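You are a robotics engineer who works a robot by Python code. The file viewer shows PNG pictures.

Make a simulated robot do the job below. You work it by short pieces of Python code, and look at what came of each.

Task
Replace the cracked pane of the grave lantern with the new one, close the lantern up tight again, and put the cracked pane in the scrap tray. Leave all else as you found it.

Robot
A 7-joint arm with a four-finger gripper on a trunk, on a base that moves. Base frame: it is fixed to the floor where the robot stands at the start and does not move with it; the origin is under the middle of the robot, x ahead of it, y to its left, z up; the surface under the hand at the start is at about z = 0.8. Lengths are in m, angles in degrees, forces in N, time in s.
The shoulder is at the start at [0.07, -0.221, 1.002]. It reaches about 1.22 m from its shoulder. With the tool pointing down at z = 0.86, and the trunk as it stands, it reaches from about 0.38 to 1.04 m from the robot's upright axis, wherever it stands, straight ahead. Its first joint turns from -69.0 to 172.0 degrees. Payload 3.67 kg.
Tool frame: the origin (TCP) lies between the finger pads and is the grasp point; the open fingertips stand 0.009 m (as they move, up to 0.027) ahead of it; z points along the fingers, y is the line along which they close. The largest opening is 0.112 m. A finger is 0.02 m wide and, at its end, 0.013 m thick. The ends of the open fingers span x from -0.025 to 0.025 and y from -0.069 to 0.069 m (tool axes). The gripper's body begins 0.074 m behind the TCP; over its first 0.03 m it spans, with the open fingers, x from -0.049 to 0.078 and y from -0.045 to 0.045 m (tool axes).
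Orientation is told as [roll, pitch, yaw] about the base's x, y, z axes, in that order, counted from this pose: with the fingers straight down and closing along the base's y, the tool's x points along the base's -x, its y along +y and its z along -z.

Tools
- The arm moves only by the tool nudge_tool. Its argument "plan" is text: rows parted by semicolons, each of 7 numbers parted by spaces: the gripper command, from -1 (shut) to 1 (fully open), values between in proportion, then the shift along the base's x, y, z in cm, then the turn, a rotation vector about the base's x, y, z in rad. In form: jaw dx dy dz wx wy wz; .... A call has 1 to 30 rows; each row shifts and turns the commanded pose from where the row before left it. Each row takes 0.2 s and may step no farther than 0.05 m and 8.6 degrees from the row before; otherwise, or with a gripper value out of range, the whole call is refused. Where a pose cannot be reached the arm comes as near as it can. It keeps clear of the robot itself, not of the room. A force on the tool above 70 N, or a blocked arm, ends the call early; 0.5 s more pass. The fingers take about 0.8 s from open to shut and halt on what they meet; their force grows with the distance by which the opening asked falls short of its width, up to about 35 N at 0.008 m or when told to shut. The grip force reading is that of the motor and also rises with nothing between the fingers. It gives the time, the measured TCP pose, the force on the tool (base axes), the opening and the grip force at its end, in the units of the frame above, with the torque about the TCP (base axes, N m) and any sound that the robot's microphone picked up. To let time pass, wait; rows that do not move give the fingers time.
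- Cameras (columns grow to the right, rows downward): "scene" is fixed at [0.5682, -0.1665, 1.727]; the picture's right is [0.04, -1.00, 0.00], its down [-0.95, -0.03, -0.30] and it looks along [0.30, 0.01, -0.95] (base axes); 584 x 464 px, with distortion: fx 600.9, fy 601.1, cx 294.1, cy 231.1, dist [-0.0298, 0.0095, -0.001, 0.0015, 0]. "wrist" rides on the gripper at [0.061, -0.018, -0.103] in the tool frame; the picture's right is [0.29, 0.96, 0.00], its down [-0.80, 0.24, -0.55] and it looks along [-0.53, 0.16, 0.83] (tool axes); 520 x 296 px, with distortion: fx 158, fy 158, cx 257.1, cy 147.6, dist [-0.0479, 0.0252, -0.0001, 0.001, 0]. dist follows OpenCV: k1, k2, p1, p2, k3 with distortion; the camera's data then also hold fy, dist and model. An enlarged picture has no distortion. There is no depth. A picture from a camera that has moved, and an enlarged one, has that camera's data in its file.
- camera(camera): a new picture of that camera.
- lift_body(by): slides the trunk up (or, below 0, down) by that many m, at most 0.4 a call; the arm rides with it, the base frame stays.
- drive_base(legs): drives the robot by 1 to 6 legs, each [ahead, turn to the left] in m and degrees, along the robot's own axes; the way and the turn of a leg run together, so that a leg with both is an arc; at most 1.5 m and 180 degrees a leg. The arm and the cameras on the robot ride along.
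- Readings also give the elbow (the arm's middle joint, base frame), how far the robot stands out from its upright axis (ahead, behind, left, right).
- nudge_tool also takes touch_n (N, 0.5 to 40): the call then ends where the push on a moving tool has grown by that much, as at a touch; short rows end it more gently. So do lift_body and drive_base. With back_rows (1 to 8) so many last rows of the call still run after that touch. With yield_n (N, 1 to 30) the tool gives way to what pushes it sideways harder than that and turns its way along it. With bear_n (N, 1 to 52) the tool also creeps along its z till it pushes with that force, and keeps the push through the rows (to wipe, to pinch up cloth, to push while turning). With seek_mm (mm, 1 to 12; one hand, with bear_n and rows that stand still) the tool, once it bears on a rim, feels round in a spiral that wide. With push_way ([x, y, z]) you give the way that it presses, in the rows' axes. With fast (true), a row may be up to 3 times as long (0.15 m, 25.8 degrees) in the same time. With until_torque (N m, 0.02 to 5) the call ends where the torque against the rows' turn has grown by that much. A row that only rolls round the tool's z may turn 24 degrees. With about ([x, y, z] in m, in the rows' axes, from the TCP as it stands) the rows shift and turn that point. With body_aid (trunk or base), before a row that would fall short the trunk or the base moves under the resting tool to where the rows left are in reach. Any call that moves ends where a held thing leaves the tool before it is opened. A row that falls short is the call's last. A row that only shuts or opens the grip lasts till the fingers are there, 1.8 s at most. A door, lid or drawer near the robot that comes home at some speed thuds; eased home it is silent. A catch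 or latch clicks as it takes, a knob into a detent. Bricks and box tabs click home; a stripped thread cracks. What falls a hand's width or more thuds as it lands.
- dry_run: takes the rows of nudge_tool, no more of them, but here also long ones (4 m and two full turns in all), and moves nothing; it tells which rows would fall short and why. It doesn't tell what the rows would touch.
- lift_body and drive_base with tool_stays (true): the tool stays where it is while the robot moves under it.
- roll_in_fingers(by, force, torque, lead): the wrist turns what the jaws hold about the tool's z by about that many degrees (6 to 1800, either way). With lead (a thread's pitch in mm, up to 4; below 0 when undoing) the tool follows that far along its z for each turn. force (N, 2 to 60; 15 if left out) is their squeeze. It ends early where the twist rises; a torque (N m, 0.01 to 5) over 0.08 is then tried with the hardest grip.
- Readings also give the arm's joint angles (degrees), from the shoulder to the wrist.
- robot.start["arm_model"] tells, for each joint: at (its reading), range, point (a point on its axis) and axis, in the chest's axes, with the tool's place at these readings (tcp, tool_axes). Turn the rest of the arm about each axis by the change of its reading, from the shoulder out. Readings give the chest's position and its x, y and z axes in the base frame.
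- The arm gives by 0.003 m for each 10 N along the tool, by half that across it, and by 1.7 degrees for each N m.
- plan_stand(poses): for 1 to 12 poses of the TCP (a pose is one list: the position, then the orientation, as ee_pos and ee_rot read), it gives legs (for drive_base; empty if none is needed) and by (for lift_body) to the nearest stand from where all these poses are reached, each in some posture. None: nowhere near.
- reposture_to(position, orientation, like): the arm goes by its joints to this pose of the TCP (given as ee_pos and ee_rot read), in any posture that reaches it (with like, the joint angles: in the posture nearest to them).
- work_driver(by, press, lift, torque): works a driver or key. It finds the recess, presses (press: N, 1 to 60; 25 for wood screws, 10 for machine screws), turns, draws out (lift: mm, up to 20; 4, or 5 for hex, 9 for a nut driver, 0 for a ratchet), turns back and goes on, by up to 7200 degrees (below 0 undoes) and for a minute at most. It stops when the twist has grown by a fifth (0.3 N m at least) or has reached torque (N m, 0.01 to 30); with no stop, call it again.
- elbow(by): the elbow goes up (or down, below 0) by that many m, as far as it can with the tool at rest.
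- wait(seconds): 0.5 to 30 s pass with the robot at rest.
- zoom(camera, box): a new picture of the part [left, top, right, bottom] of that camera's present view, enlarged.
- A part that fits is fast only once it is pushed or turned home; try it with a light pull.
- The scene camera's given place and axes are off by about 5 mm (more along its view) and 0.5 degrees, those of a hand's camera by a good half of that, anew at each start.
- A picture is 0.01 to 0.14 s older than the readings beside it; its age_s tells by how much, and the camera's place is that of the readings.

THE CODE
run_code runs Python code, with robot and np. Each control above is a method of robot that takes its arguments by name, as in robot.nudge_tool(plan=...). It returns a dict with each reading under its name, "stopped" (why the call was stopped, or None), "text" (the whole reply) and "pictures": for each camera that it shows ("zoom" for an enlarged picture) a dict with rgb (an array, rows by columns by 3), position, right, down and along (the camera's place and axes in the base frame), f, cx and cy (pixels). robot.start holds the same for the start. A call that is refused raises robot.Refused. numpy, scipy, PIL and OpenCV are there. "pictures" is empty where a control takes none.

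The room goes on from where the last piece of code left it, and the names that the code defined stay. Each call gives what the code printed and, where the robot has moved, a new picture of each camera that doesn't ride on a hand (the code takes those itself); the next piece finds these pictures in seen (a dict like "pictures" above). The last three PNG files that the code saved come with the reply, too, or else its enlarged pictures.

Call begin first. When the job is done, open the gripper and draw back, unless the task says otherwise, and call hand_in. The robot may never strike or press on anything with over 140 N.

Request:
begin()

```text
The code runs in /workdir/runs/start0.
t: 0.0
ee_pos: [0.6345, -0.0336, 1.0238]
ee_rot: [-0.1, 0.0, 0.0]
ft_force: [-0.1, 0.1, 0.2]
wrist_torque: [0.0, 0.02, 0.04]
opening: 0.1121
finger_force: 0.0
joint angles: [162.9, -0.8, 21.3, 108.7, -6.6, -55.2, 24.4]
elbow: [0.2531, -0.2011, 1.4874]
trunk travel left (down, up): [-0.45, 0.39]
robot x, y, heading: [0.0017, -0.0017, 0.1]
stands out: [0.701, 0.28, 0.3, 0.3]
chest position: [0.0007, -0.0011, 1.0024]
chest axes: [[1.0, 0.0, -0.0001], [0.0, 1.0, 0.0002], [0.0001, -0.0002, 1.0]]
at 0 s; pictures: scene
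```

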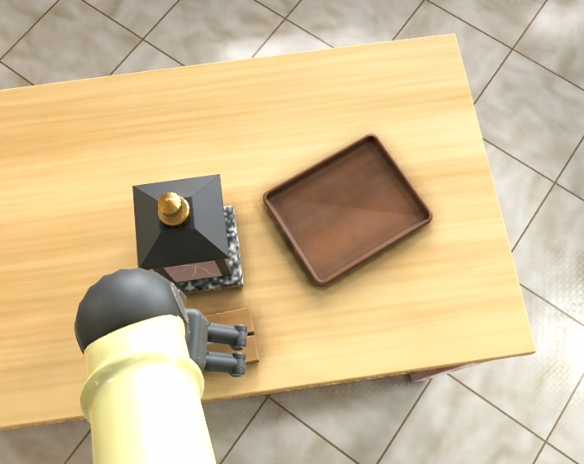

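```python
from PIL import Image
import cv2
print(robot.start.keys())
print(robot.start['arm_model'])
r=robot.camera(camera='wrist')
p=r['pictures']['wrist']
print({k:v for k,v in p.items() if k!='rgb'})
Image.fromarray(p['rgb']).resize((1040,592),Image.LANCZOS).save('w.png')
z=robot.zoom(camera='scene',box=[110,150,290,390])
Image.fromarray(z['pictures']['zoom']['rgb']).save('z.png')
print({k:v for k,v in z['pictures']['zoom'].items() if k!='rgb'})
```

```text
dict_keys(['stopped', 'text', 't', 'ee_pos', 'ee_rot', 'ft_force', 'wrist_torque', 'opening', 'finger_force', 'joint angles', 'elbow', 'trunk travel left (down, up)', 'robot x, y, heading', 'stands out', 'chest position', 'chest axes', 'pictures', 'arm_model'])
{'at': [162.94, -0.76, 21.34, 108.71, -6.63, -55.25, 24.44], 'range': [[-66.0, 170.0], [-23.0, 147.0], [-147.0, 147.0], [2.0, 144.0], [-164.0, 164.0], [-115.0, 115.0], [-172.0, 172.0]], 'point': [[0.0699, -0.136, 0.0001], [0.0699, -0.2213, 0.0001], [0.1156, -0.2192, 0.1493], [0.2549, -0.201, 0.4871], [0.3903, -0.144, 0.4294], [0.6345, -0.0329, 0.2434], [0.6345, -0.0329, 0.1884]], 'axis': [[0.0, -1.0, 0.0002], [0.956, -0.0001, -0.2933], [0.2933, 0.0134, 0.9559], [-0.3516, 0.9314, 0.0948], [0.7479, 0.3403, -0.5699], [0.4142, -0.9102, 0.0001], [0.0002, 0.0, -1.0]], 'slides': [False, False, False, False, False, False, False], 'tcp': [0.6345, -0.0329, 0.0219], 'tool_axes': [[-1.0, -0.0005, -0.0002], [-0.0005, 1.0, 0.0], [0.0002, 0.0, -1.0]]}
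{'position': array([ 0.5744, -0.0513,  1.1267]), 'right': array([-2.90e-01,  9.57e-01,  6.00e-04]), 'down': array([0.7962, 0.241 , 0.555 ]), 'along': array([ 0.5309,  0.1614, -0.8319]), 'f': 158.0, 'cx': 257.1, 'cy': 147.6, 'fy': 158.0, 'dist': array([-0.0479,  0.0252, -0.0001,  0.001 ,  0.    ]), 'model': 'radial', 'age_s': 0.051}
{'position': array([ 0.5682, -0.1665,  1.727 ]), 'right': array([ 0.0355, -0.9994,  0.    ]), 'down': array([-0.9529, -0.0339, -0.3015]), 'along': array([ 0.3013,  0.0107, -0.9535]), 'f': 1151.1, 'cx': 473.4, 'cy': 155.6, 'age_s': 0.025}
at 0 s; pictures: w.png, z.png
```

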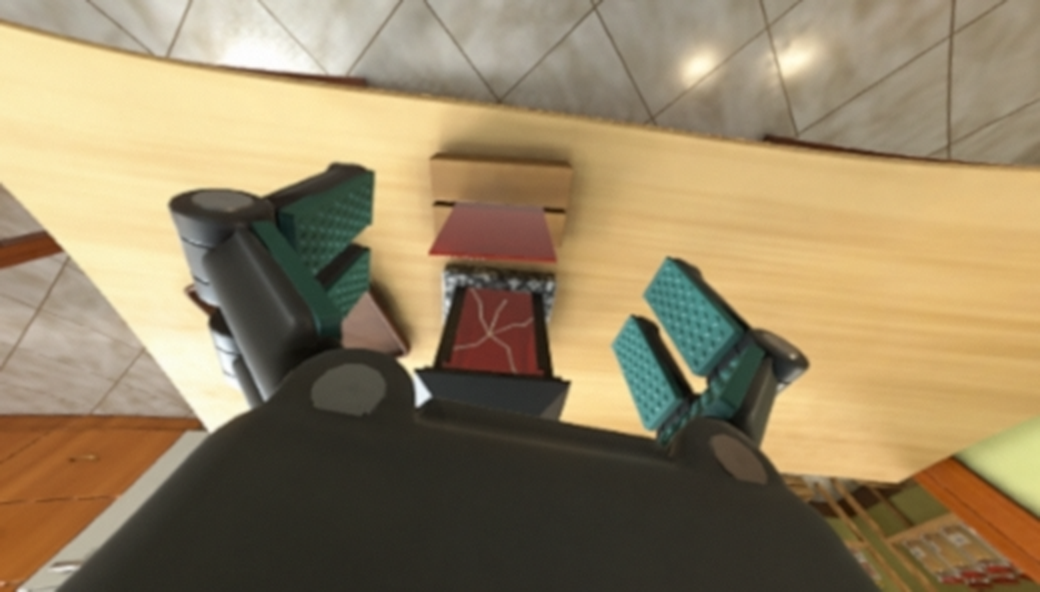

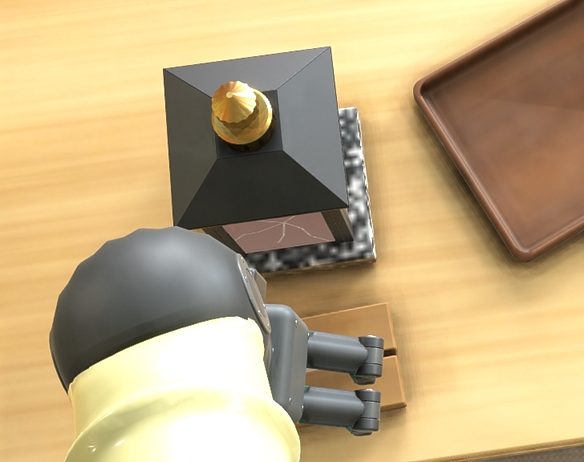

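```python
from scipy.spatial.transform import Rotation as Rot
R0=np.diag([-1.,1,-1])
S={'jaw':1.0,'last':robot.start}
def Rm(rpy): return Rot.from_euler('xyz',rpy,degrees=True).as_matrix()@R0
def rpy(R): return Rot.from_matrix(R@R0.T).as_euler('xyz',degrees=True)
def show(r):
    S['last']=r
    print({k:r.get(k) for k in ['t','stopped','ee_pos','ee_rot','ft_force','wrist_torque','opening','finger_force','joint angles']})
    for l in r['text'].split('\n'):
        if any(w in l.lower() for w in ['sound','short','click','thud','mean','heard','roll','slid']): print('  >>',l)
    return r
def cur():
    r=S['last']; return np.array(r['ee_pos'],float),Rm(r['ee_rot'])
def rows(dp,w,jaw,step=0.04,astep=7.5,hold=0):
    dp=np.array(dp,float);w=np.array(w,float)
    n=int(max(1,np.ceil(np.linalg.norm(dp)/step-1e-9),np.ceil(np.degrees(np.linalg.norm(w))/astep-1e-9)))
    return [[jaw,*(dp*100/n),*(w/n)]]*n+[[jaw,0,0,0,0,0,0]]*hold
def plan(rs): return '; '.join(' '.join('%.5f'%v for v in r) for r in rs)
def nud(rs,**k):
    r=None
    for i in range(0,len(rs),30):
        r=robot.nudge_tool(plan=plan(rs[i:i+30]),**k); S['last']=r
        if r['stopped']: break
    return show(r)
def rel(dp,w=(0,0,0),jaw=None,step=0.04,astep=7.5,hold=0,**k):
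    if jaw is not None: S['jaw']=jaw
    return nud(rows(dp,w,S['jaw'],step,astep,hold),**k)
def goto(p=None,o=None,jaw=None,**k):
    p0,Rc=cur()
    dp=np.zeros(3) if p is None else np.array(p)-p0
    if o is None: w=np.zeros(3)
    else:
        R=np.array(o) if np.ndim(o)==2 else Rm(o)
        w=Rot.from_matrix(R@Rc.T).as_rotvec()
    return rel(dp,w,jaw,**k)
def dry(p,o):
    p0,Rc=cur(); R=np.array(o) if np.ndim(o)==2 else Rm(o)
    w=Rot.from_matrix(R@Rc.T).as_rotvec()
    print(robot.dry_run(plan=plan(rows(np.array(p)-p0,w,S['jaw'],0.1,15)))['text'])
P={}
def save(p,name,s=1):
    im=Image.fromarray(p['rgb'])
    if s!=1: im=im.resize((int(im.width*s),int(im.height*s)),Image.LANCZOS)
    im.save(name+'.png'); P[name]=p; return p
def cam(c,name,s=2): return save(robot.camera(camera=c)['pictures'][c],name,s)
def zoom(c,box,name,s=1): return save(robot.zoom(camera=c,box=list(box))['pictures']['zoom'],name,s)
def ray(p,u,v):
    if 'dist' in p:
        K=np.array([[p['f'],0,p['cx']],[0,p.get('fy',p['f']),p['cy']],[0,0,1]])
        x,y=cv2.undistortPoints(np.array([[[u,v]]],float),K,np.array(p['dist'],float))[0,0]
    else: x,y=(u-p['cx'])/p['f'],(v-p['cy'])/p['f']
    d=np.array(p['along'])+x*np.array(p['right'])+y*np.array(p['down'])
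    return np.array(p['position'],float),d/np.linalg.norm(d)
def atz(p,u,v,z):
    o,d=ray(p,u,v); return o+d*(z-o[2])/d[2]
def proj(p,X):
    X=np.atleast_2d(X)-np.array(p['position'])
    c=np.stack([X@p['right'],X@p['down'],X@p['along']],1)
    if 'dist' in p:
        K=np.array([[p['f'],0,p['cx']],[0,p.get('fy',p['f']),p['cy']],[0,0,1]])
        return cv2.projectPoints(c,np.zeros(3),np.zeros(3),K,np.array(p['dist'],float))[0][:,0]
    return c[:,:2]/c[:,2:]*p['f']+[p['cx'],p['cy']]
def tri(*obs):
    A=np.zeros((3,3));b=np.zeros(3);L=[]
    for p,u,v in obs:
        o,d=ray(p,u,v);M=np.eye(3)-np.outer(d,d);A+=M;b+=M@o;L.append((o,M))
    X=np.linalg.solve(A,b); return X,[round(float(np.linalg.norm(M@(X-o))*1000),1) for o,M in L]
np.set_printoptions(precision=4,suppress=True)
P['w0']=p; P['z0']=z['pictures']['zoom']
zoom('wrist',[190,60,310,220],'wz0')
r=rel([-0.06,0,0.08]); r=rel([0,0.2,0])
print(r['text'])
zoom('scene',[110,150,290,390],'z1',1.5)
cam('wrist','w1')
```

```text
{'t': 1.1, 'stopped': None, 'ee_pos': [0.5737, -0.0311, 1.1041], 'ee_rot': [0.0, -0.2, 0.1], 'ft_force': [-0.7, 0.5, 0.3], 'wrist_torque': [-0.03, -0.01, 0.02], 'opening': 0.1121, 'finger_force': 0.0, 'joint angles': [169.8, 7.0, 28.4, 111.1, -12.3, -63.5, 32.8]}
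{'t': 2.6, 'stopped': None, 'ee_pos': [0.5732, 0.1675, 1.1035], 'ee_rot': [-0.2, -0.1, 0.0], 'ft_force': [0.0, 0.1, -0.6], 'wrist_torque': [0.03, 0.0, -0.03], 'opening': 0.1121, 'finger_force': 0.0, 'joint angles': [158.1, -0.7, 47.8, 97.7, -17.0, -67.8, 52.5]}
t: 2.6
ee_pos: [0.5732, 0.1675, 1.1035]
ee_rot: [-0.2, -0.1, 0.0]
ft_force: [0.0, 0.1, -0.6]
wrist_torque: [0.03, 0.0, -0.03]
opening: 0.1121
finger_force: 0.0
joint angles: [158.1, -0.7, 47.8, 97.7, -17.0, -67.8, 52.5]
elbow: [0.2866, -0.1877, 1.4749]
joints allow a turn about the tool's z of: [60.0, -260.0]
trunk travel left (down, up): [-0.45, 0.39]
robot x, y, heading: [0.0017, -0.0017, 0.1]
stands out: [0.638, 0.28, 0.3, 0.302]
chest position: [0.0006, -0.0013, 1.0028]
chest axes: [[1.0, -0.0002, 0.0], [0.0002, 1.0, 0.0004], [0.0, -0.0004, 1.0]]
at 3 s; pictures: scene, wz0.png, z1.png, w1.png
```

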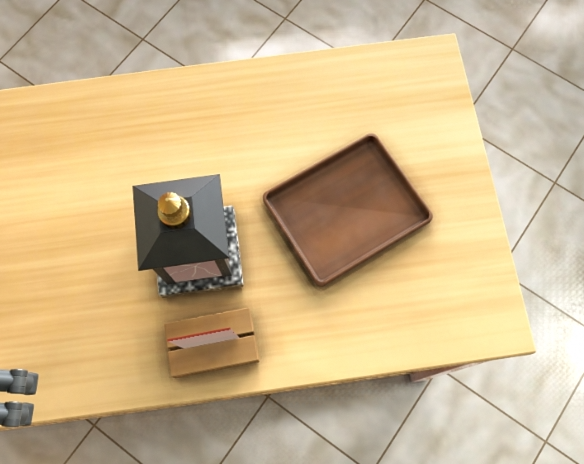

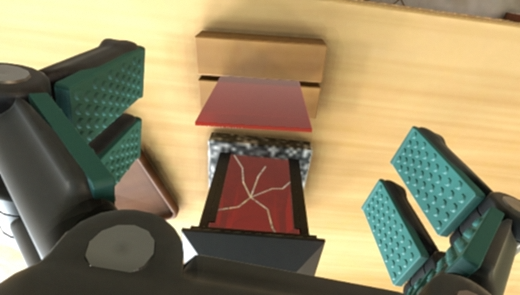

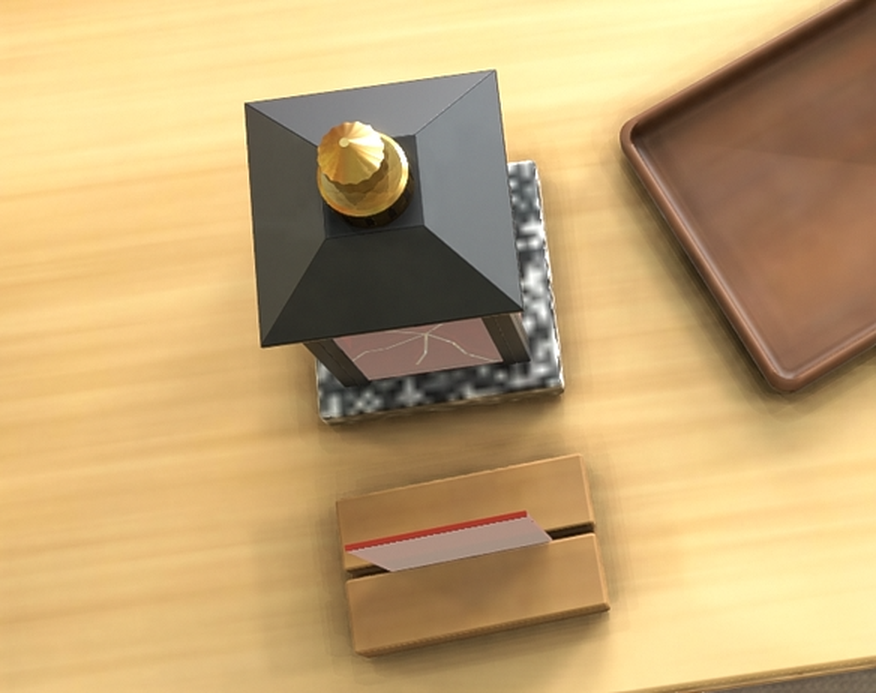

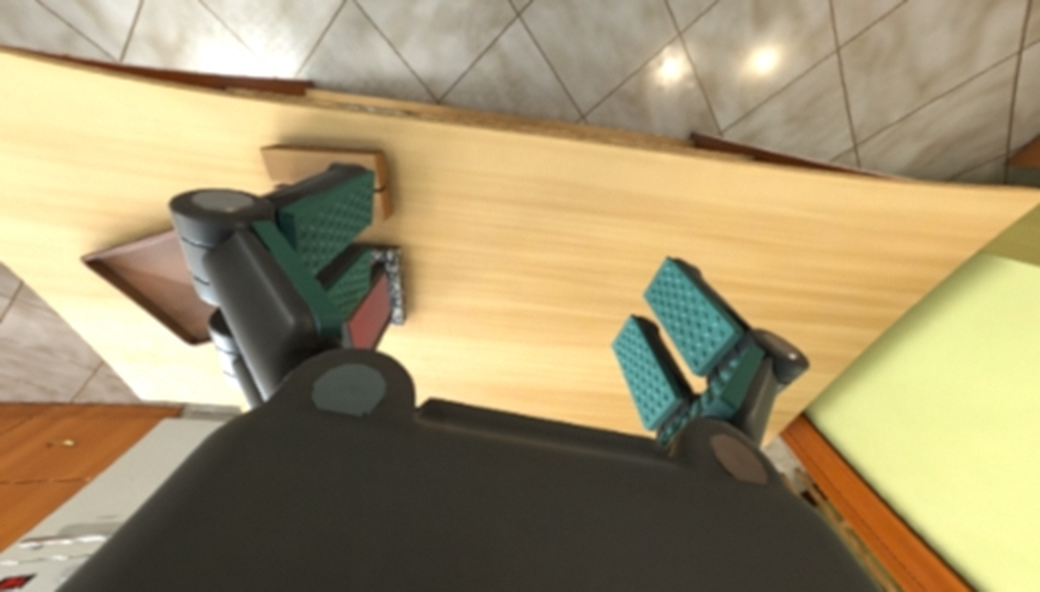

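```python
z1=P['z1']; wz=P['wz0']
print(z1['rgb'].shape, wz['rgb'].shape)
s=1/1.5
print('pane top +y',tri((z1,346*s,548*s),(wz,311,129)))
print('pane top -y',tri((z1,527*s,513*s),(wz,195,123)))
print('roof near +y',tri((z1,261*s,346*s),(wz,325,239)))
print('roof near -y',tri((z1,522*s,309*s),(wz,183,228)))
print('block near +y',tri((z1,354*s,652*s),(wz,326,42)))
print('block near -y',tri((z1,609*s,606*s),(wz,196,35)))
print('plinth near -y',tri((z1,564*s,388*s),(wz,208,139)))
print('plinth near +y',tri((z1,320*s,419*s),(wz,311,147)))
dry([0.64,-0.01,1.06],[0,-35,0])
```

```text
(462, 584, 3) (295, 520, 3)
pane top +y (array([0.663 , 0.0048, 0.9296]), [1.1, 1.1])
pane top -y (array([ 0.6812, -0.079 ,  0.9346]), [0.5, 0.5])
roof near +y (array([0.7503, 0.0482, 0.954 ]), [1.6, 1.6])
roof near -y (array([ 0.7727, -0.0721,  0.9537]), [0.0, 0.0])
block near +y (array([0.6298, 0.0385, 0.7206]), [0.6, 0.6])
block near -y (array([ 0.6517, -0.1112,  0.8067]), [1.2, 1.2])
plinth near -y (array([ 0.768 , -0.0795,  0.8084]), [0.7, 0.7])
plinth near +y (array([0.7484, 0.054 , 0.7956]), [0.5, 0.5])
every row is in reach
at 3 s; pictures: scene
```

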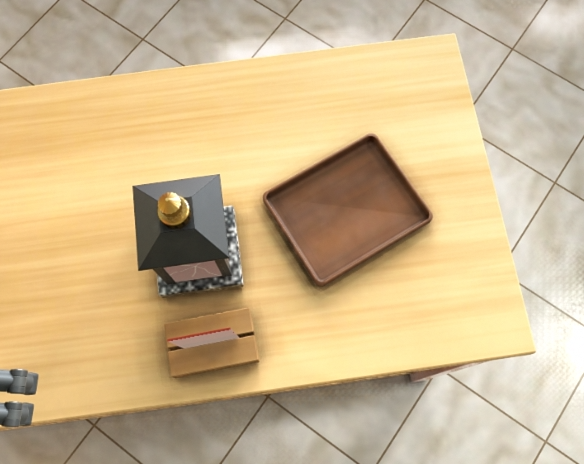

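```python
goto([0.62,0.0,1.09],[0,-35,0])
goto([0.64,-0.01,1.04],[0,-45,0])
cam('wrist','w2')
zoom('wrist',[190,70,330,220],'wz2',2)
```

```text
{'t': 4.1, 'stopped': None, 'ee_pos': [0.6209, -0.0004, 1.0902], 'ee_rot': [0.6, -34.8, 0.2], 'ft_force': [-0.3, 0.5, -0.3], 'wrist_torque': [0.01, 0.04, 0.0], 'opening': 0.1121, 'finger_force': 0.0, 'joint angles': [164.4, 16.9, 43.4, 122.3, -66.8, -45.7, 79.6]}
{'t': 5.0, 'stopped': None, 'ee_pos': [0.638, -0.0111, 1.0414], 'ee_rot': [-0.4, -45.0, -0.2], 'ft_force': [-0.1, 1.0, 0.9], 'wrist_torque': [-0.04, -0.01, -0.01], 'opening': 0.1121, 'finger_force': 0.0, 'joint angles': [158.7, 17.6, 44.0, 128.2, -94.1, -47.0, 102.9]}
at 5 s; pictures: scene, w2.png, wz2.png
```

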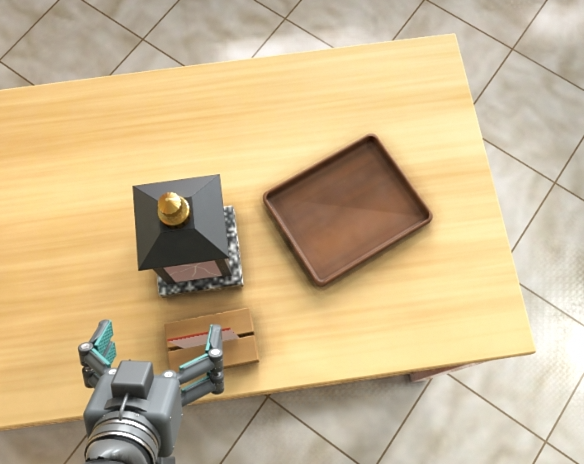

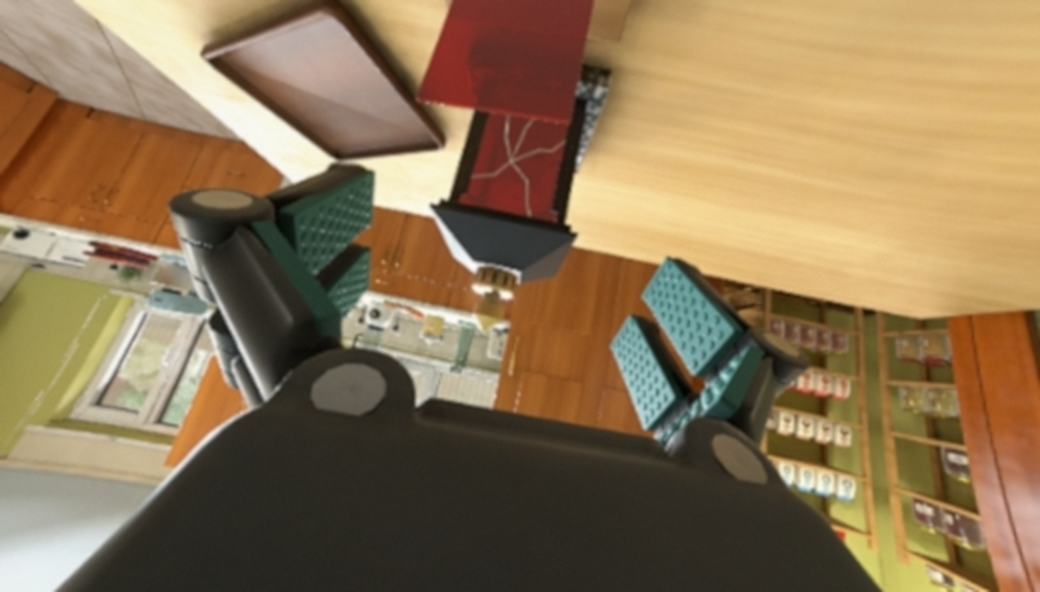

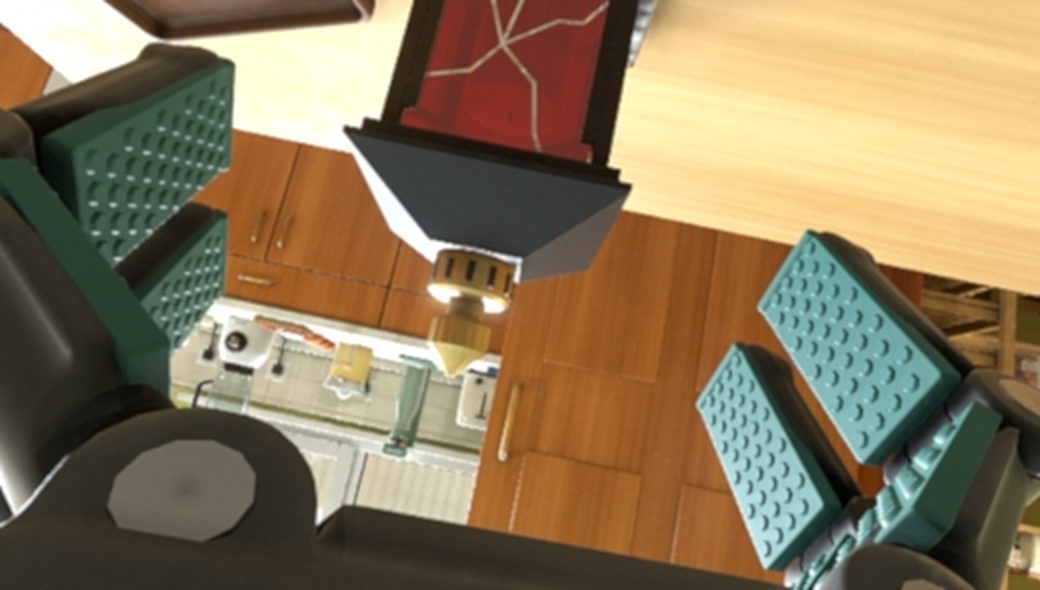

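```python
def rot180(name):
    Image.open(name+'.png').rotate(180).save(name+'.png')
zoom('wrist',[205,110,295,170],'wz2a',2)
goto([0.72,-0.015,1.04],[0,-45,0])
cam('wrist','w3')
zoom('wrist',[200,110,300,190],'wz3a',2)
zoom('wrist',[190,30,320,130],'wz3b',2)
```

```text
{'t': 6.0, 'stopped': None, 'ee_pos': [0.722, -0.0172, 1.0396], 'ee_rot': [-0.4, -45.0, 0.3], 'ft_force': [0.5, 0.0, 1.1], 'wrist_torque': [-0.03, 0.03, 0.02], 'opening': 0.1121, 'finger_force': 0.1, 'joint angles': [153.1, 17.3, 41.7, 119.1, -94.8, -44.9, 96.0]}
at 6 s; pictures: scene, w3.png, wz3a.png, wz3b.png
```

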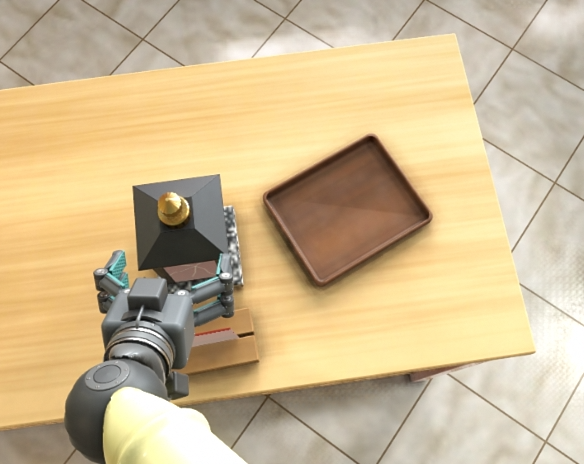

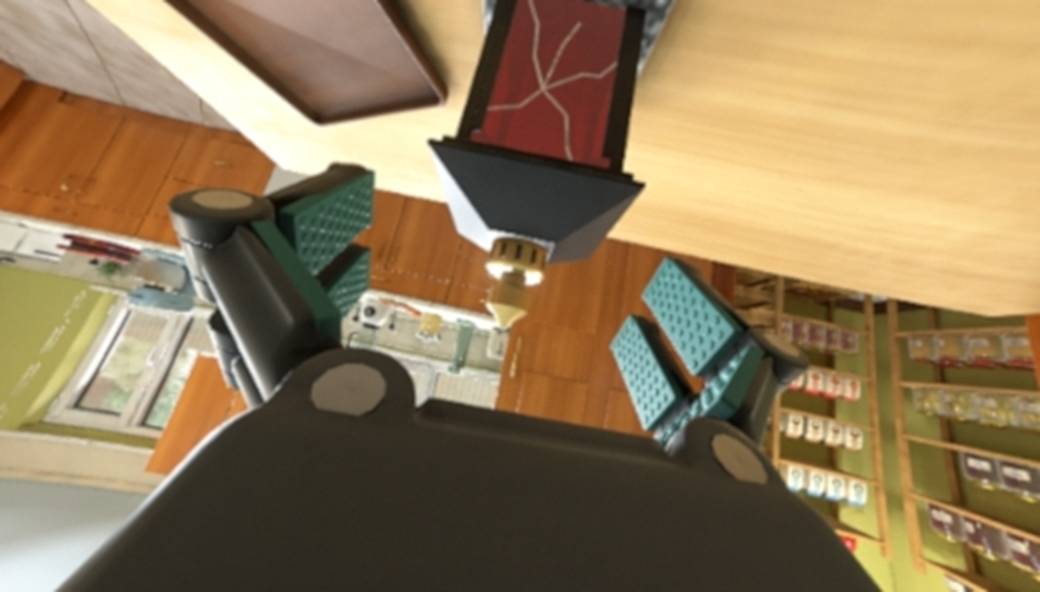

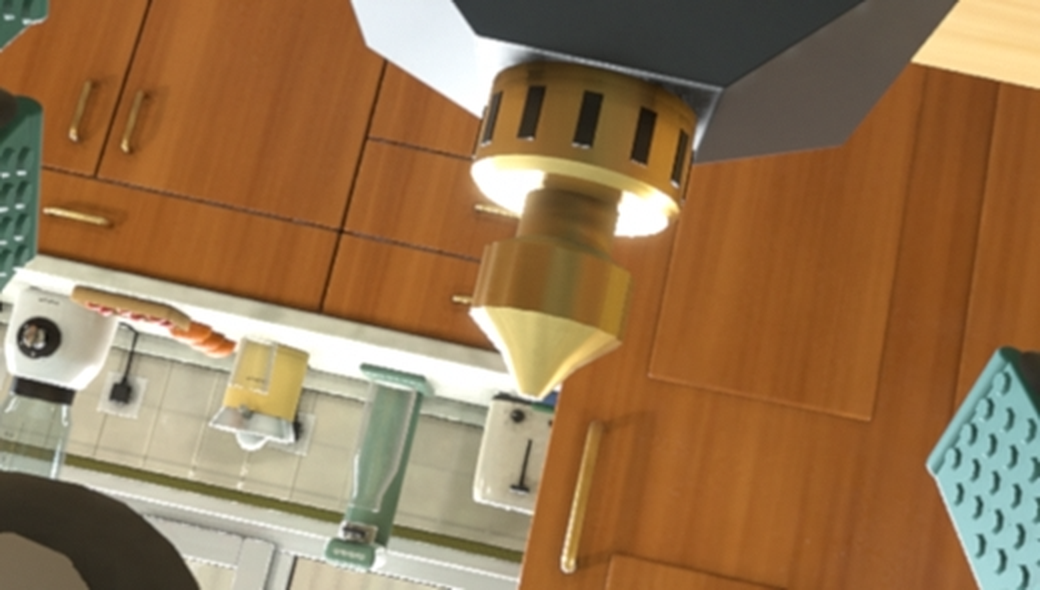

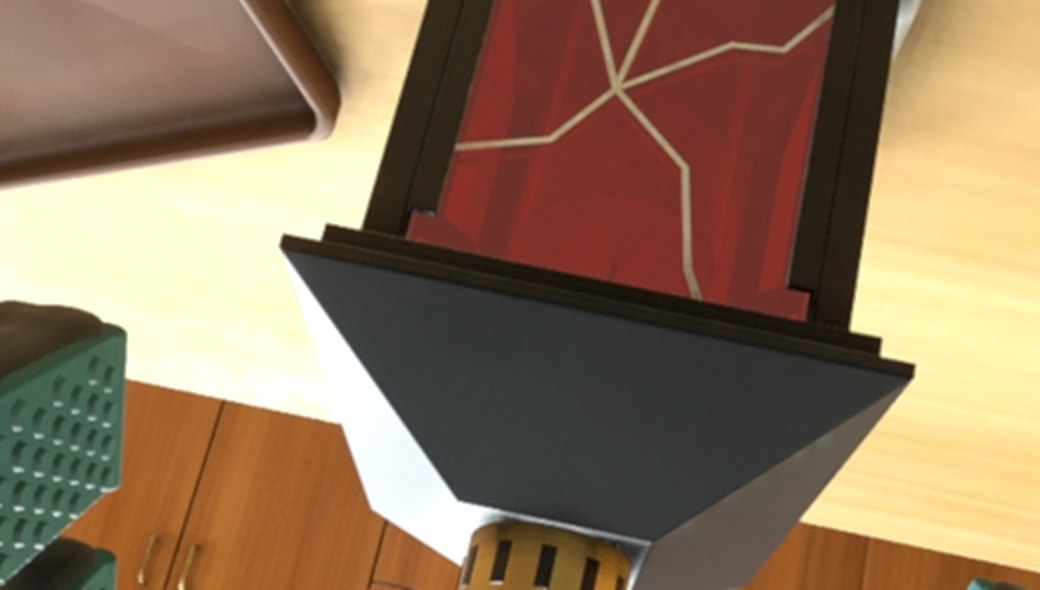

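```python
a=P['wz3a'];b=P['wz3b'];c=P['wz2']
print('tip',tri((z1,344*s,143*s),(a,534/2,397/2),(c,451/2,375/2)))
print('tip w only',tri((a,534/2,397/2),(c,451/2,375/2)))
print('roof near +y',tri((z1,261*s,346*s),(b,914/2,378/2),(c,631/2,190/2),(wz,325,239)))
print('roof near -y',tri((z1,522*s,309*s),(b,281/2,247/2),(c,343/2,131/2),(wz,183,228)))
print('roof near +y',tri((b,914/2,378/2),(c,631/2,190/2),(wz,325,239)))
print('roof near -y',tri((b,281/2,247/2),(c,343/2,131/2),(wz,183,228)))
for u,v in [(245,104),(496,70),(522,309),(261,346)]: print(atz(z1,u*s,v*s,0.955))
goto([0.70,0.0,1.12],[0,-30,0])
goto([0.76,0.13,1.08],[0,-35,-70])
cam('wrist','w4')
zoom('wrist',[180,40,340,180],'wz4',2)
```

```text
tip (array([ 0.8174, -0.0025,  1.047 ]), [1.3, 0.8, 1.0])
tip w only (array([ 0.8301, -0.0003,  1.046 ]), [0.5, 0.5])
roof near +y (array([0.7476, 0.0465, 0.961 ]), [2.3, 1.4, 1.5, 3.4])
roof near -y (array([ 0.7696, -0.0727,  0.9611]), [1.2, 1.9, 1.2, 3.7])
roof near +y (array([0.7393, 0.0433, 0.9667]), [2.0, 1.0, 1.6])
roof near -y (array([ 0.7564, -0.0704,  0.9693]), [2.0, 1.0, 1.0])
[0.8694 0.0677 0.955 ]
[ 0.8913 -0.0515  0.955 ]
[ 0.7724 -0.0722  0.955 ]
[0.7506 0.0464 0.955 ]
{'t': 7.0, 'stopped': None, 'ee_pos': [0.7013, 0.0015, 1.1197], 'ee_rot': [0.5, -30.1, -0.2], 'ft_force': [0.7, -0.8, -0.6], 'wrist_torque': [0.0, 0.02, -0.03], 'opening': 0.1121, 'finger_force': 0.2, 'joint angles': [152.2, 20.9, 51.1, 108.5, -65.7, -58.1, 70.3]}
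{'t': 9.5, 'stopped': None, 'ee_pos': [0.7593, 0.131, 1.0792], 'ee_rot': [-0.4, -34.9, -70.0], 'ft_force': [-0.2, -0.2, -0.3], 'wrist_torque': [-0.05, -0.05, 0.03], 'opening': 0.1121, 'finger_force': 0.0, 'joint angles': [143.8, -13.9, 40.6, 74.1, -45.5, -88.0, 121.7]}
at 10 s; pictures: scene, w4.png, wz4.png
```

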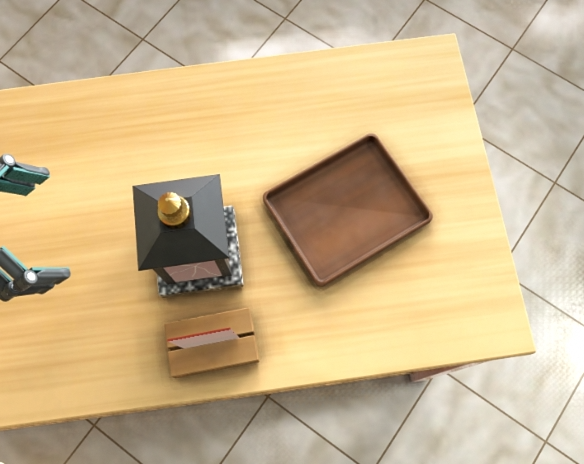

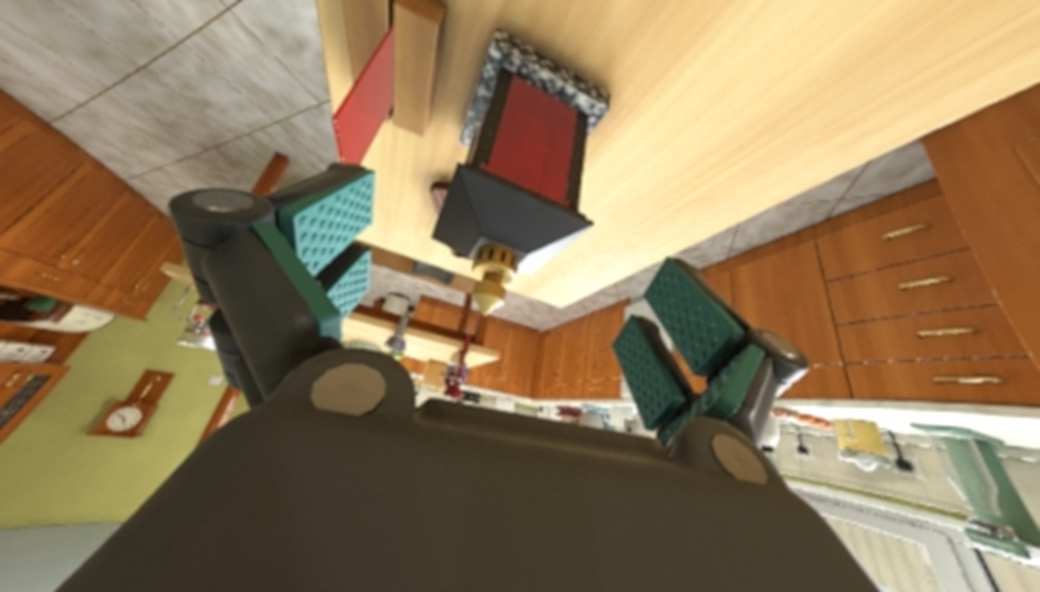

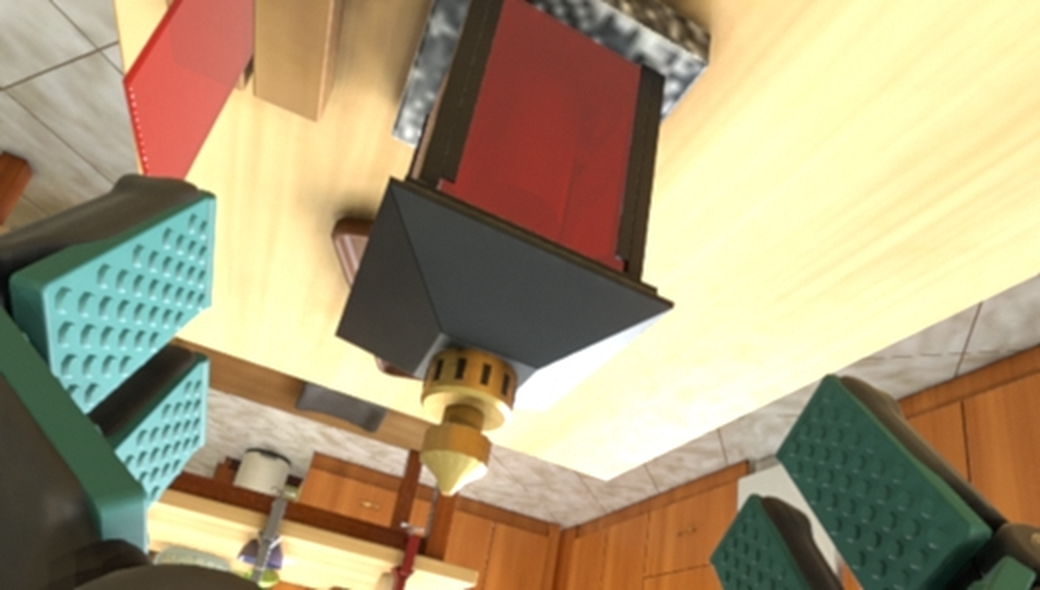

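```python
d=P['wz4']
print('tip',tri((z1,344*s,143*s),(a,534/2,397/2),(c,451/2,375/2),(d,449/2,495/2)))
print('tip w',tri((a,534/2,397/2),(c,451/2,375/2),(d,449/2,495/2)))
print('roof near +y',tri((z1,261*s,346*s),(b,914/2,378/2),(c,631/2,190/2),(wz,325,239),(d,391/2,181/2)))
print('roof near -y',tri((z1,522*s,309*s),(b,281/2,247/2),(c,343/2,131/2),(wz,183,228),(d,336/2,335/2)))
print('roof far +y',tri((z1,245*s,104*s),(d,674/2,307/2)))
print('pane top +y',tri((z1,346*s,548*s),(wz,311,129),(d,126/2,80/2)))
def atx(p,u,v,x):
    o,d=ray(p,u,v); return o+d*(x-o[0])/d[0]
for n,(u,v) in dict(knob_tl=(470,308),knob_tr=(622,340),knob_bl=(484,248),knob_br=(634,278),neck_l=(520,215),neck_r=(618,228),col_tl=(471,168),col_tr=(680,208),col_bl=(492,80),col_br=(698,125)).items():
    print(n,atx(a,u/2,v/2,0.817))
zoom('scene',[135,170,235,280],'z2',2)
```

```text
tip (array([ 0.8151, -0.003 ,  1.0475]), [2.2, 0.7, 1.4, 1.9])
tip w (array([ 0.8128, -0.0024,  1.0476]), [0.8, 0.7, 0.0])
roof near +y (array([0.745 , 0.0453, 0.9631]), [3.8, 1.2, 1.1, 3.0, 2.0])
roof near -y (array([ 0.7667, -0.0725,  0.9631]), [3.5, 1.6, 0.8, 3.4, 2.4])
roof far +y (array([0.8646, 0.0647, 0.9616]), [2.2, 2.2])
pane top +y (array([0.6573, 0.001 , 0.9457]), [4.1, 1.6, 2.6])
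knob_tl [ 0.817  -0.0174  1.0346]
knob_tr [0.817  0.0118 1.0335]
knob_bl [ 0.817  -0.0175  1.023 ]
knob_br [0.817  0.0116 1.0214]
neck_l [ 0.817  -0.0123  1.0151]
neck_r [0.817  0.0065 1.0126]
col_tl [ 0.817  -0.0233  1.0087]
col_tr [0.817  0.0177 1.0056]
col_bl [ 0.817  -0.0234  0.9907]
col_br [0.817  0.0179 0.9881]
at 10 s; pictures: z2.png
```

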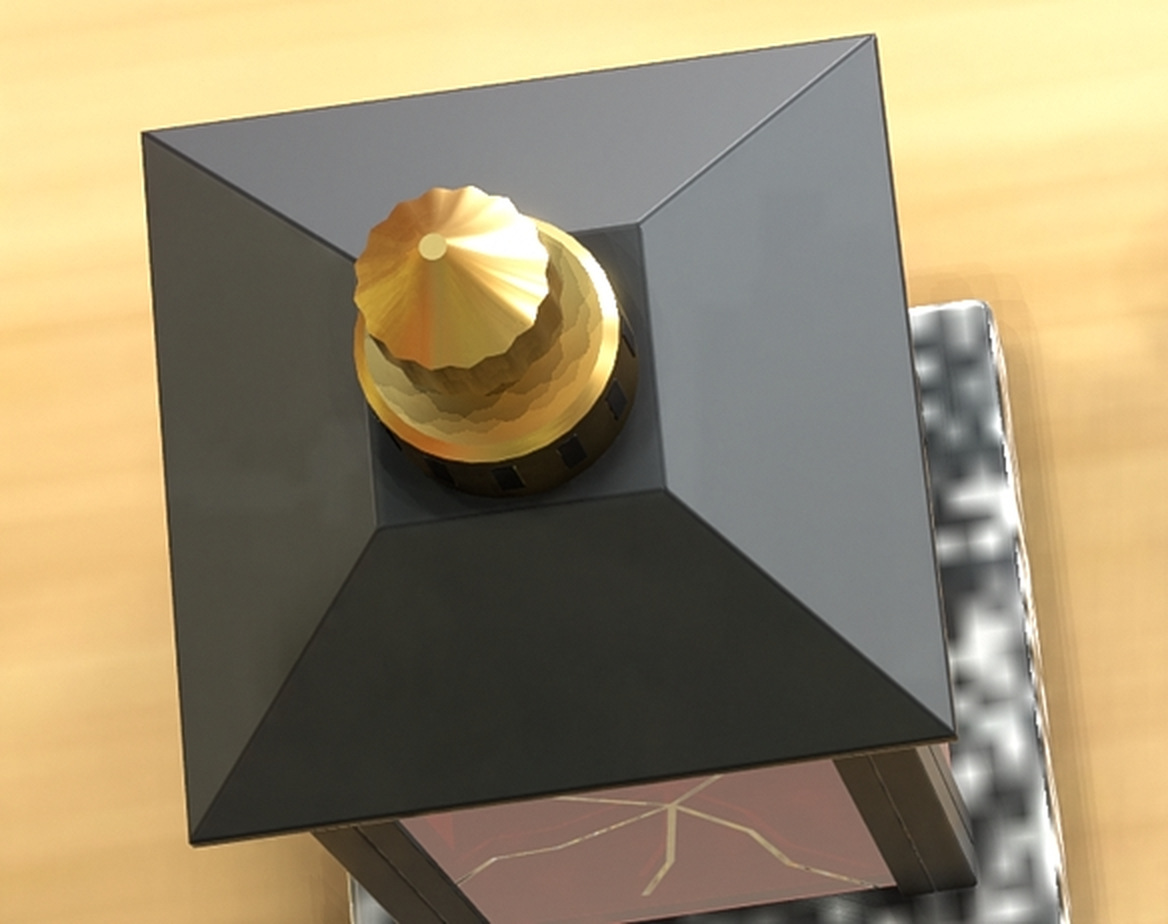

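```python
goto([0.79,0.08,1.13],[0,-10,-20])
goto([0.813,-0.0025,1.10],[0,0,10.4],jaw=0.0,hold=3)
goto([0.813,-0.0025,1.085],[0,0,10.4],hold=2)
cam('wrist','w5')
zoom('wrist',[190,60,330,200],'wz5',2)
print(S['last']['text'])
```

```text
{'t': 11.7, 'stopped': None, 'ee_pos': [0.792, 0.0788, 1.1288], 'ee_rot': [0.3, -9.9, -19.7], 'ft_force': [0.3, -0.3, -0.1], 'wrist_torque': [-0.02, 0.03, 0.03], 'opening': 0.1121, 'finger_force': 0.0, 'joint angles': [137.8, 8.3, 56.2, 77.2, -47.8, -79.9, 72.0]}
{'t': 13.6, 'stopped': None, 'ee_pos': [0.8116, -0.0034, 1.0993], 'ee_rot': [-0.2, -0.1, 10.3], 'ft_force': [-1.1, 0.5, -0.3], 'wrist_torque': [0.01, 0.02, 0.0], 'opening': 0.0557, 'finger_force': 0.1, 'joint angles': [130.7, 16.6, 60.8, 75.7, -49.1, -87.4, 37.5]}
  >> mean force: [0.21, -0.17, 0.08]
{'t': 14.6, 'stopped': None, 'ee_pos': [0.8106, -0.0004, 1.0851], 'ee_rot': [-0.2, -0.1, 10.3], 'ft_force': [-0.2, 0.1, -0.2], 'wrist_torque': [0.04, 0.0, -0.03], 'opening': 0.0557, 'finger_force': 0.1, 'joint angles': [130.3, 16.5, 60.2, 76.4, -49.3, -86.2, 37.8]}
  >> mean force: [0.27, 0.1, -0.36]
t: 14.6
ee_pos: [0.8106, -0.0004, 1.0851]
ee_rot: [-0.2, -0.1, 10.3]
ft_force: [-0.2, 0.1, -0.2]
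mean force: [0.27, 0.1, -0.36]
wrist_torque: [0.04, 0.0, -0.03]
opening: 0.0557
finger_force: 0.1
joint angles: [130.3, 16.5, 60.2, 76.4, -49.3, -86.2, 37.8]
elbow: [0.4694, -0.3384, 1.3159]
joints allow a turn about the tool's z of: [170.0, -220.0]
trunk travel left (down, up): [-0.45, 0.39]
robot x, y, heading: [0.0017, -0.0017, 0.1]
stands out: [0.869, 0.28, 0.3, 0.436]
chest position: [-0.0003, -0.0002, 1.0016]
chest axes: [[1.0, 0.0, -0.0004], [0.0, 1.0, 0.0002], [0.0004, -0.0002, 1.0]]
at 15 s; pictures: scene, w5.png, wz5.png
```

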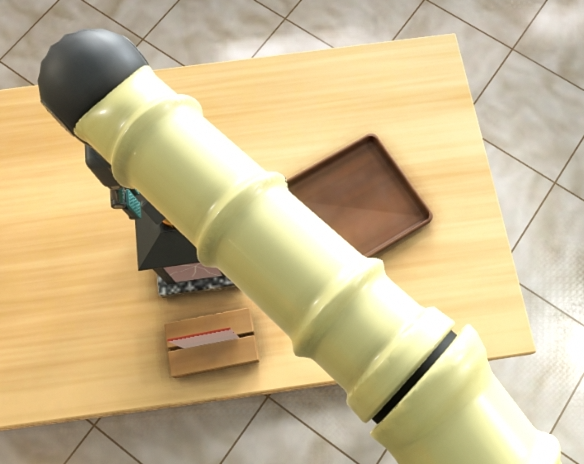

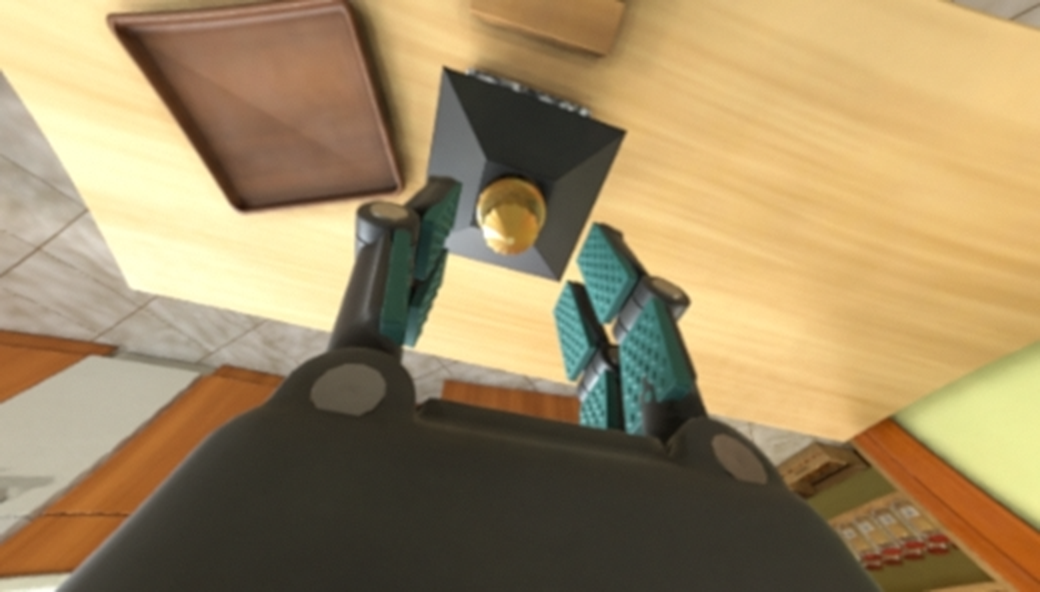

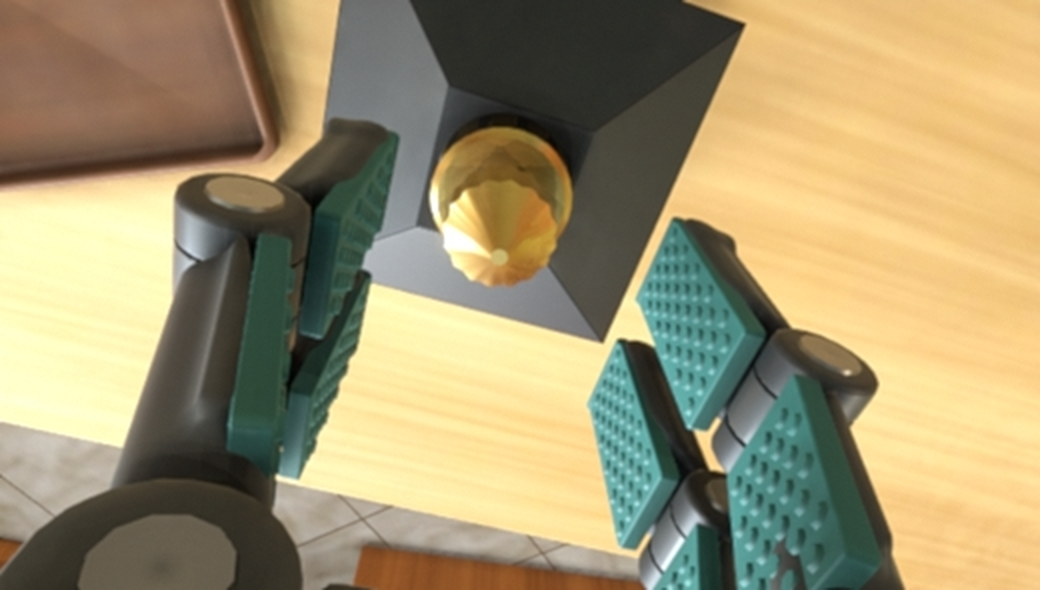

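```python
e=P['wz5']; pe,Re=cur()
def toolray(p,u,v,pe,Re):
    o,d=ray(p,u,v); return Re.T@(o-pe),Re.T@d
for (u,v,y) in [(677,219,1),(637,297,1),(620,340,1),(588,405,1),(763,336,1),(694,430,1),(676,477,1),(622,546,1),(398,135,-1),(370,272,-1),(338,212,-1),(323,338,-1),(297,477,-1)]:
    o,d=toolray(e,u/2,v/2,pe,Re); print(u,v,o+d*(y*0.0278-o[1])/d[1])
print(o)
print('tip',tri((e,499/2,257/2),(a,534/2,397/2),(c,451/2,375/2),(P['wz4'],449/2,495/2)))
print(atz(e,499/2,257/2,1.0475))
w=P['w5']
for u,v in [(443,67),(627,130),(558,281)]: print(atz(w,u/2,v/2,0.963))
for u,v in [(745,24),(602,341)]: print(atz(e,u/2,v/2,0.963))
for i in range(3):
    r=robot.wait(seconds=0.5); print(r['ee_pos'],r['ee_rot'],r['chest position'])
for i in range(3):
    r=robot.nudge_tool(plan='0 0 0 0.3 0 0 0; 0 0 0 -0.3 0 0 0;0 0 0 0 0 0 0'); print(r['ee_pos'],r['ee_rot'],r['chest position'])
```

```text
677 219 [0.0227 0.0278 0.0243]
637 297 [0.0028 0.0278 0.0267]
620 340 [-0.0079  0.0278  0.0251]
588 405 [-0.0284  0.0278  0.0265]
763 336 [ 0.0249  0.0278 -0.0263]
694 430 [ 0.0048  0.0278 -0.023 ]
676 477 [-0.0032  0.0278 -0.0256]
622 546 [-0.0248  0.0278 -0.0217]
398 135 [ 0.0307 -0.0278 -0.0041]
370 272 [ 0.008  -0.0278 -0.005 ]
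338 212 [ 0.0355 -0.0278 -0.049 ]
323 338 [ 0.0199 -0.0278 -0.0454]
297 477 [ 0.0016 -0.0278 -0.0476]
[ 0.0591 -0.0195 -0.1044]
tip (array([ 0.8128, -0.0027,  1.0475]), [0.7, 0.7, 0.9, 0.1])
[ 0.8127 -0.0034  1.0475]
[ 0.7654 -0.0726  0.963 ]
[0.743  0.0448 0.963 ]
[0.8608 0.0644 0.963 ]
[0.7434 0.0451 0.963 ]
[0.8604 0.0656 0.963 ]
[0.8103, -0.0004, 1.0853] [-0.2, -0.1, 10.3] [-0.0005, -0.0003, 1.0016]
[0.8104, -0.0004, 1.0852] [-0.2, -0.1, 10.3] [-0.0005, -0.0003, 1.0016]
[0.8104, -0.0004, 1.0853] [-0.2, -0.1, 10.3] [-0.0005, -0.0003, 1.0016]
[0.8111, -0.0002, 1.0852] [-0.2, -0.1, 10.3] [-0.0003, -0.0002, 1.0016]
[0.8132, -0.0012, 1.0859] [-0.2, -0.1, 10.3] [-0.0006, -0.0004, 1.0016]
[0.8127, -0.0009, 1.0858] [-0.2, -0.1, 10.3] [-0.0005, -0.0002, 1.0016]
at 19 s; pictures: scene
```

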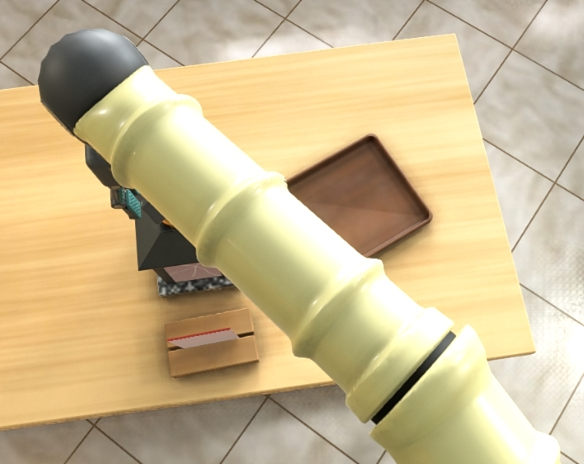

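```python
for i in range(5):
    r=robot.nudge_tool(plan='0 0 0 0.3 0 0 0; 0 0 0 -0.3 0 0 0;0 0 0 0 0 0 0'); S['last']=r
    q=robot.camera(camera='wrist'); pp=q['pictures']['wrist']
    pe,Re=cur()
    print(r['ee_pos'],q.get('ee_pos'),pp['position'],Re.T@(pp['position']-pe),pp['along'])
print(r['pictures'].keys())
```

```text
[0.8126, -0.0009, 1.0864] None [ 0.7556 -0.0297  1.1892] [ 0.0611 -0.0185 -0.1028] [ 0.4946  0.2502 -0.8323]
[0.8114, -0.0014, 1.0873] None [ 0.7564 -0.0301  1.19  ] [ 0.0591 -0.0188 -0.1027] [ 0.4952  0.2497 -0.8321]
[0.8128, -0.001, 1.0857] None [ 0.756  -0.0294  1.1896] [ 0.0608 -0.0181 -0.1039] [ 0.4954  0.249  -0.8321]
[0.8128, -0.0004, 1.0857] None [ 0.7558 -0.031   1.1899] [ 0.0614 -0.0203 -0.1042] [ 0.4944  0.2499 -0.8325]
[0.8128, -0.001, 1.0853] None [ 0.7569 -0.0294  1.1898] [ 0.0599 -0.0183 -0.1045] [ 0.4964  0.2492 -0.8315]
dict_keys([])
at 22 s; pictures: scene
```

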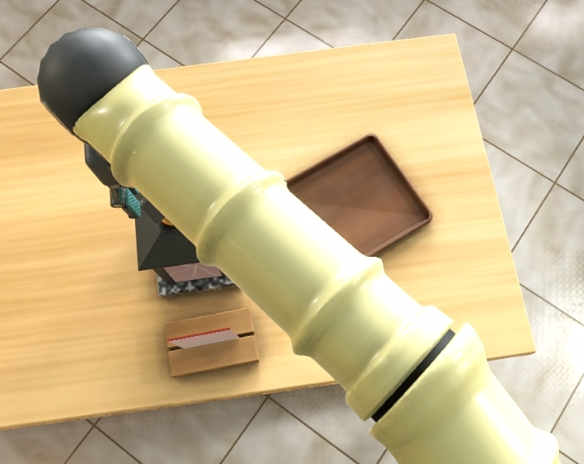

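```python
rel([0.0004,-0.002,-0.02]); rel([0,0,-0.027],step=0.01,touch_n=5)
zoom('wrist',[190,70,330,210],'wz6',2)
rel([0,0,0],jaw=-0.35,hold=1)
rel([0,0,0],jaw=-0.58,hold=4)
zoom('wrist',[190,70,330,210],'wz7',2)
```

```text
{'t': 23.1, 'stopped': None, 'ee_pos': [0.8134, -0.0027, 1.0654], 'ee_rot': [-0.2, -0.1, 10.3], 'ft_force': [0.1, 0.2, 0.2], 'wrist_torque': [-0.02, 0.02, -0.02], 'opening': 0.0557, 'finger_force': 0.1, 'joint angles': [129.5, 16.7, 59.5, 77.5, -49.8, -84.6, 38.1]}
{'t': 24.5, 'stopped': None, 'ee_pos': [0.8138, -0.0028, 1.0374], 'ee_rot': [-0.2, -0.1, 10.3], 'ft_force': [0.4, -0.2, 0.1], 'wrist_torque': [0.01, 0.04, 0.03], 'opening': 0.0557, 'finger_force': 0.1, 'joint angles': [128.2, 17.3, 59.3, 79.4, -51.1, -82.5, 39.0]}
{'t': 25.3, 'stopped': None, 'ee_pos': [0.8139, -0.0032, 1.0374], 'ee_rot': [-0.1, -0.1, 10.3], 'ft_force': [0.0, 0.3, -0.8], 'wrist_torque': [0.01, -0.01, 0.01], 'opening': 0.0365, 'finger_force': 0.0, 'joint angles': [128.2, 17.4, 59.2, 79.4, -51.1, -82.5, 39.0]}
  >> mean force: [0.05, 0.11, 0.26]
{'t': 26.9, 'stopped': None, 'ee_pos': [0.813, -0.0031, 1.0381], 'ee_rot': [0.0, -0.1, 10.3], 'ft_force': [0.0, 3.2, -0.4], 'wrist_torque': [0.02, 0.03, -0.04], 'opening': 0.0254, 'finger_force': 4.6, 'joint angles': [128.2, 17.4, 59.3, 79.5, -51.0, -82.4, 39.1]}
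  >> mean force: [-0.55, 1.48, 0.27]
at 27 s; pictures: scene, wz6.png, wz7.png
```

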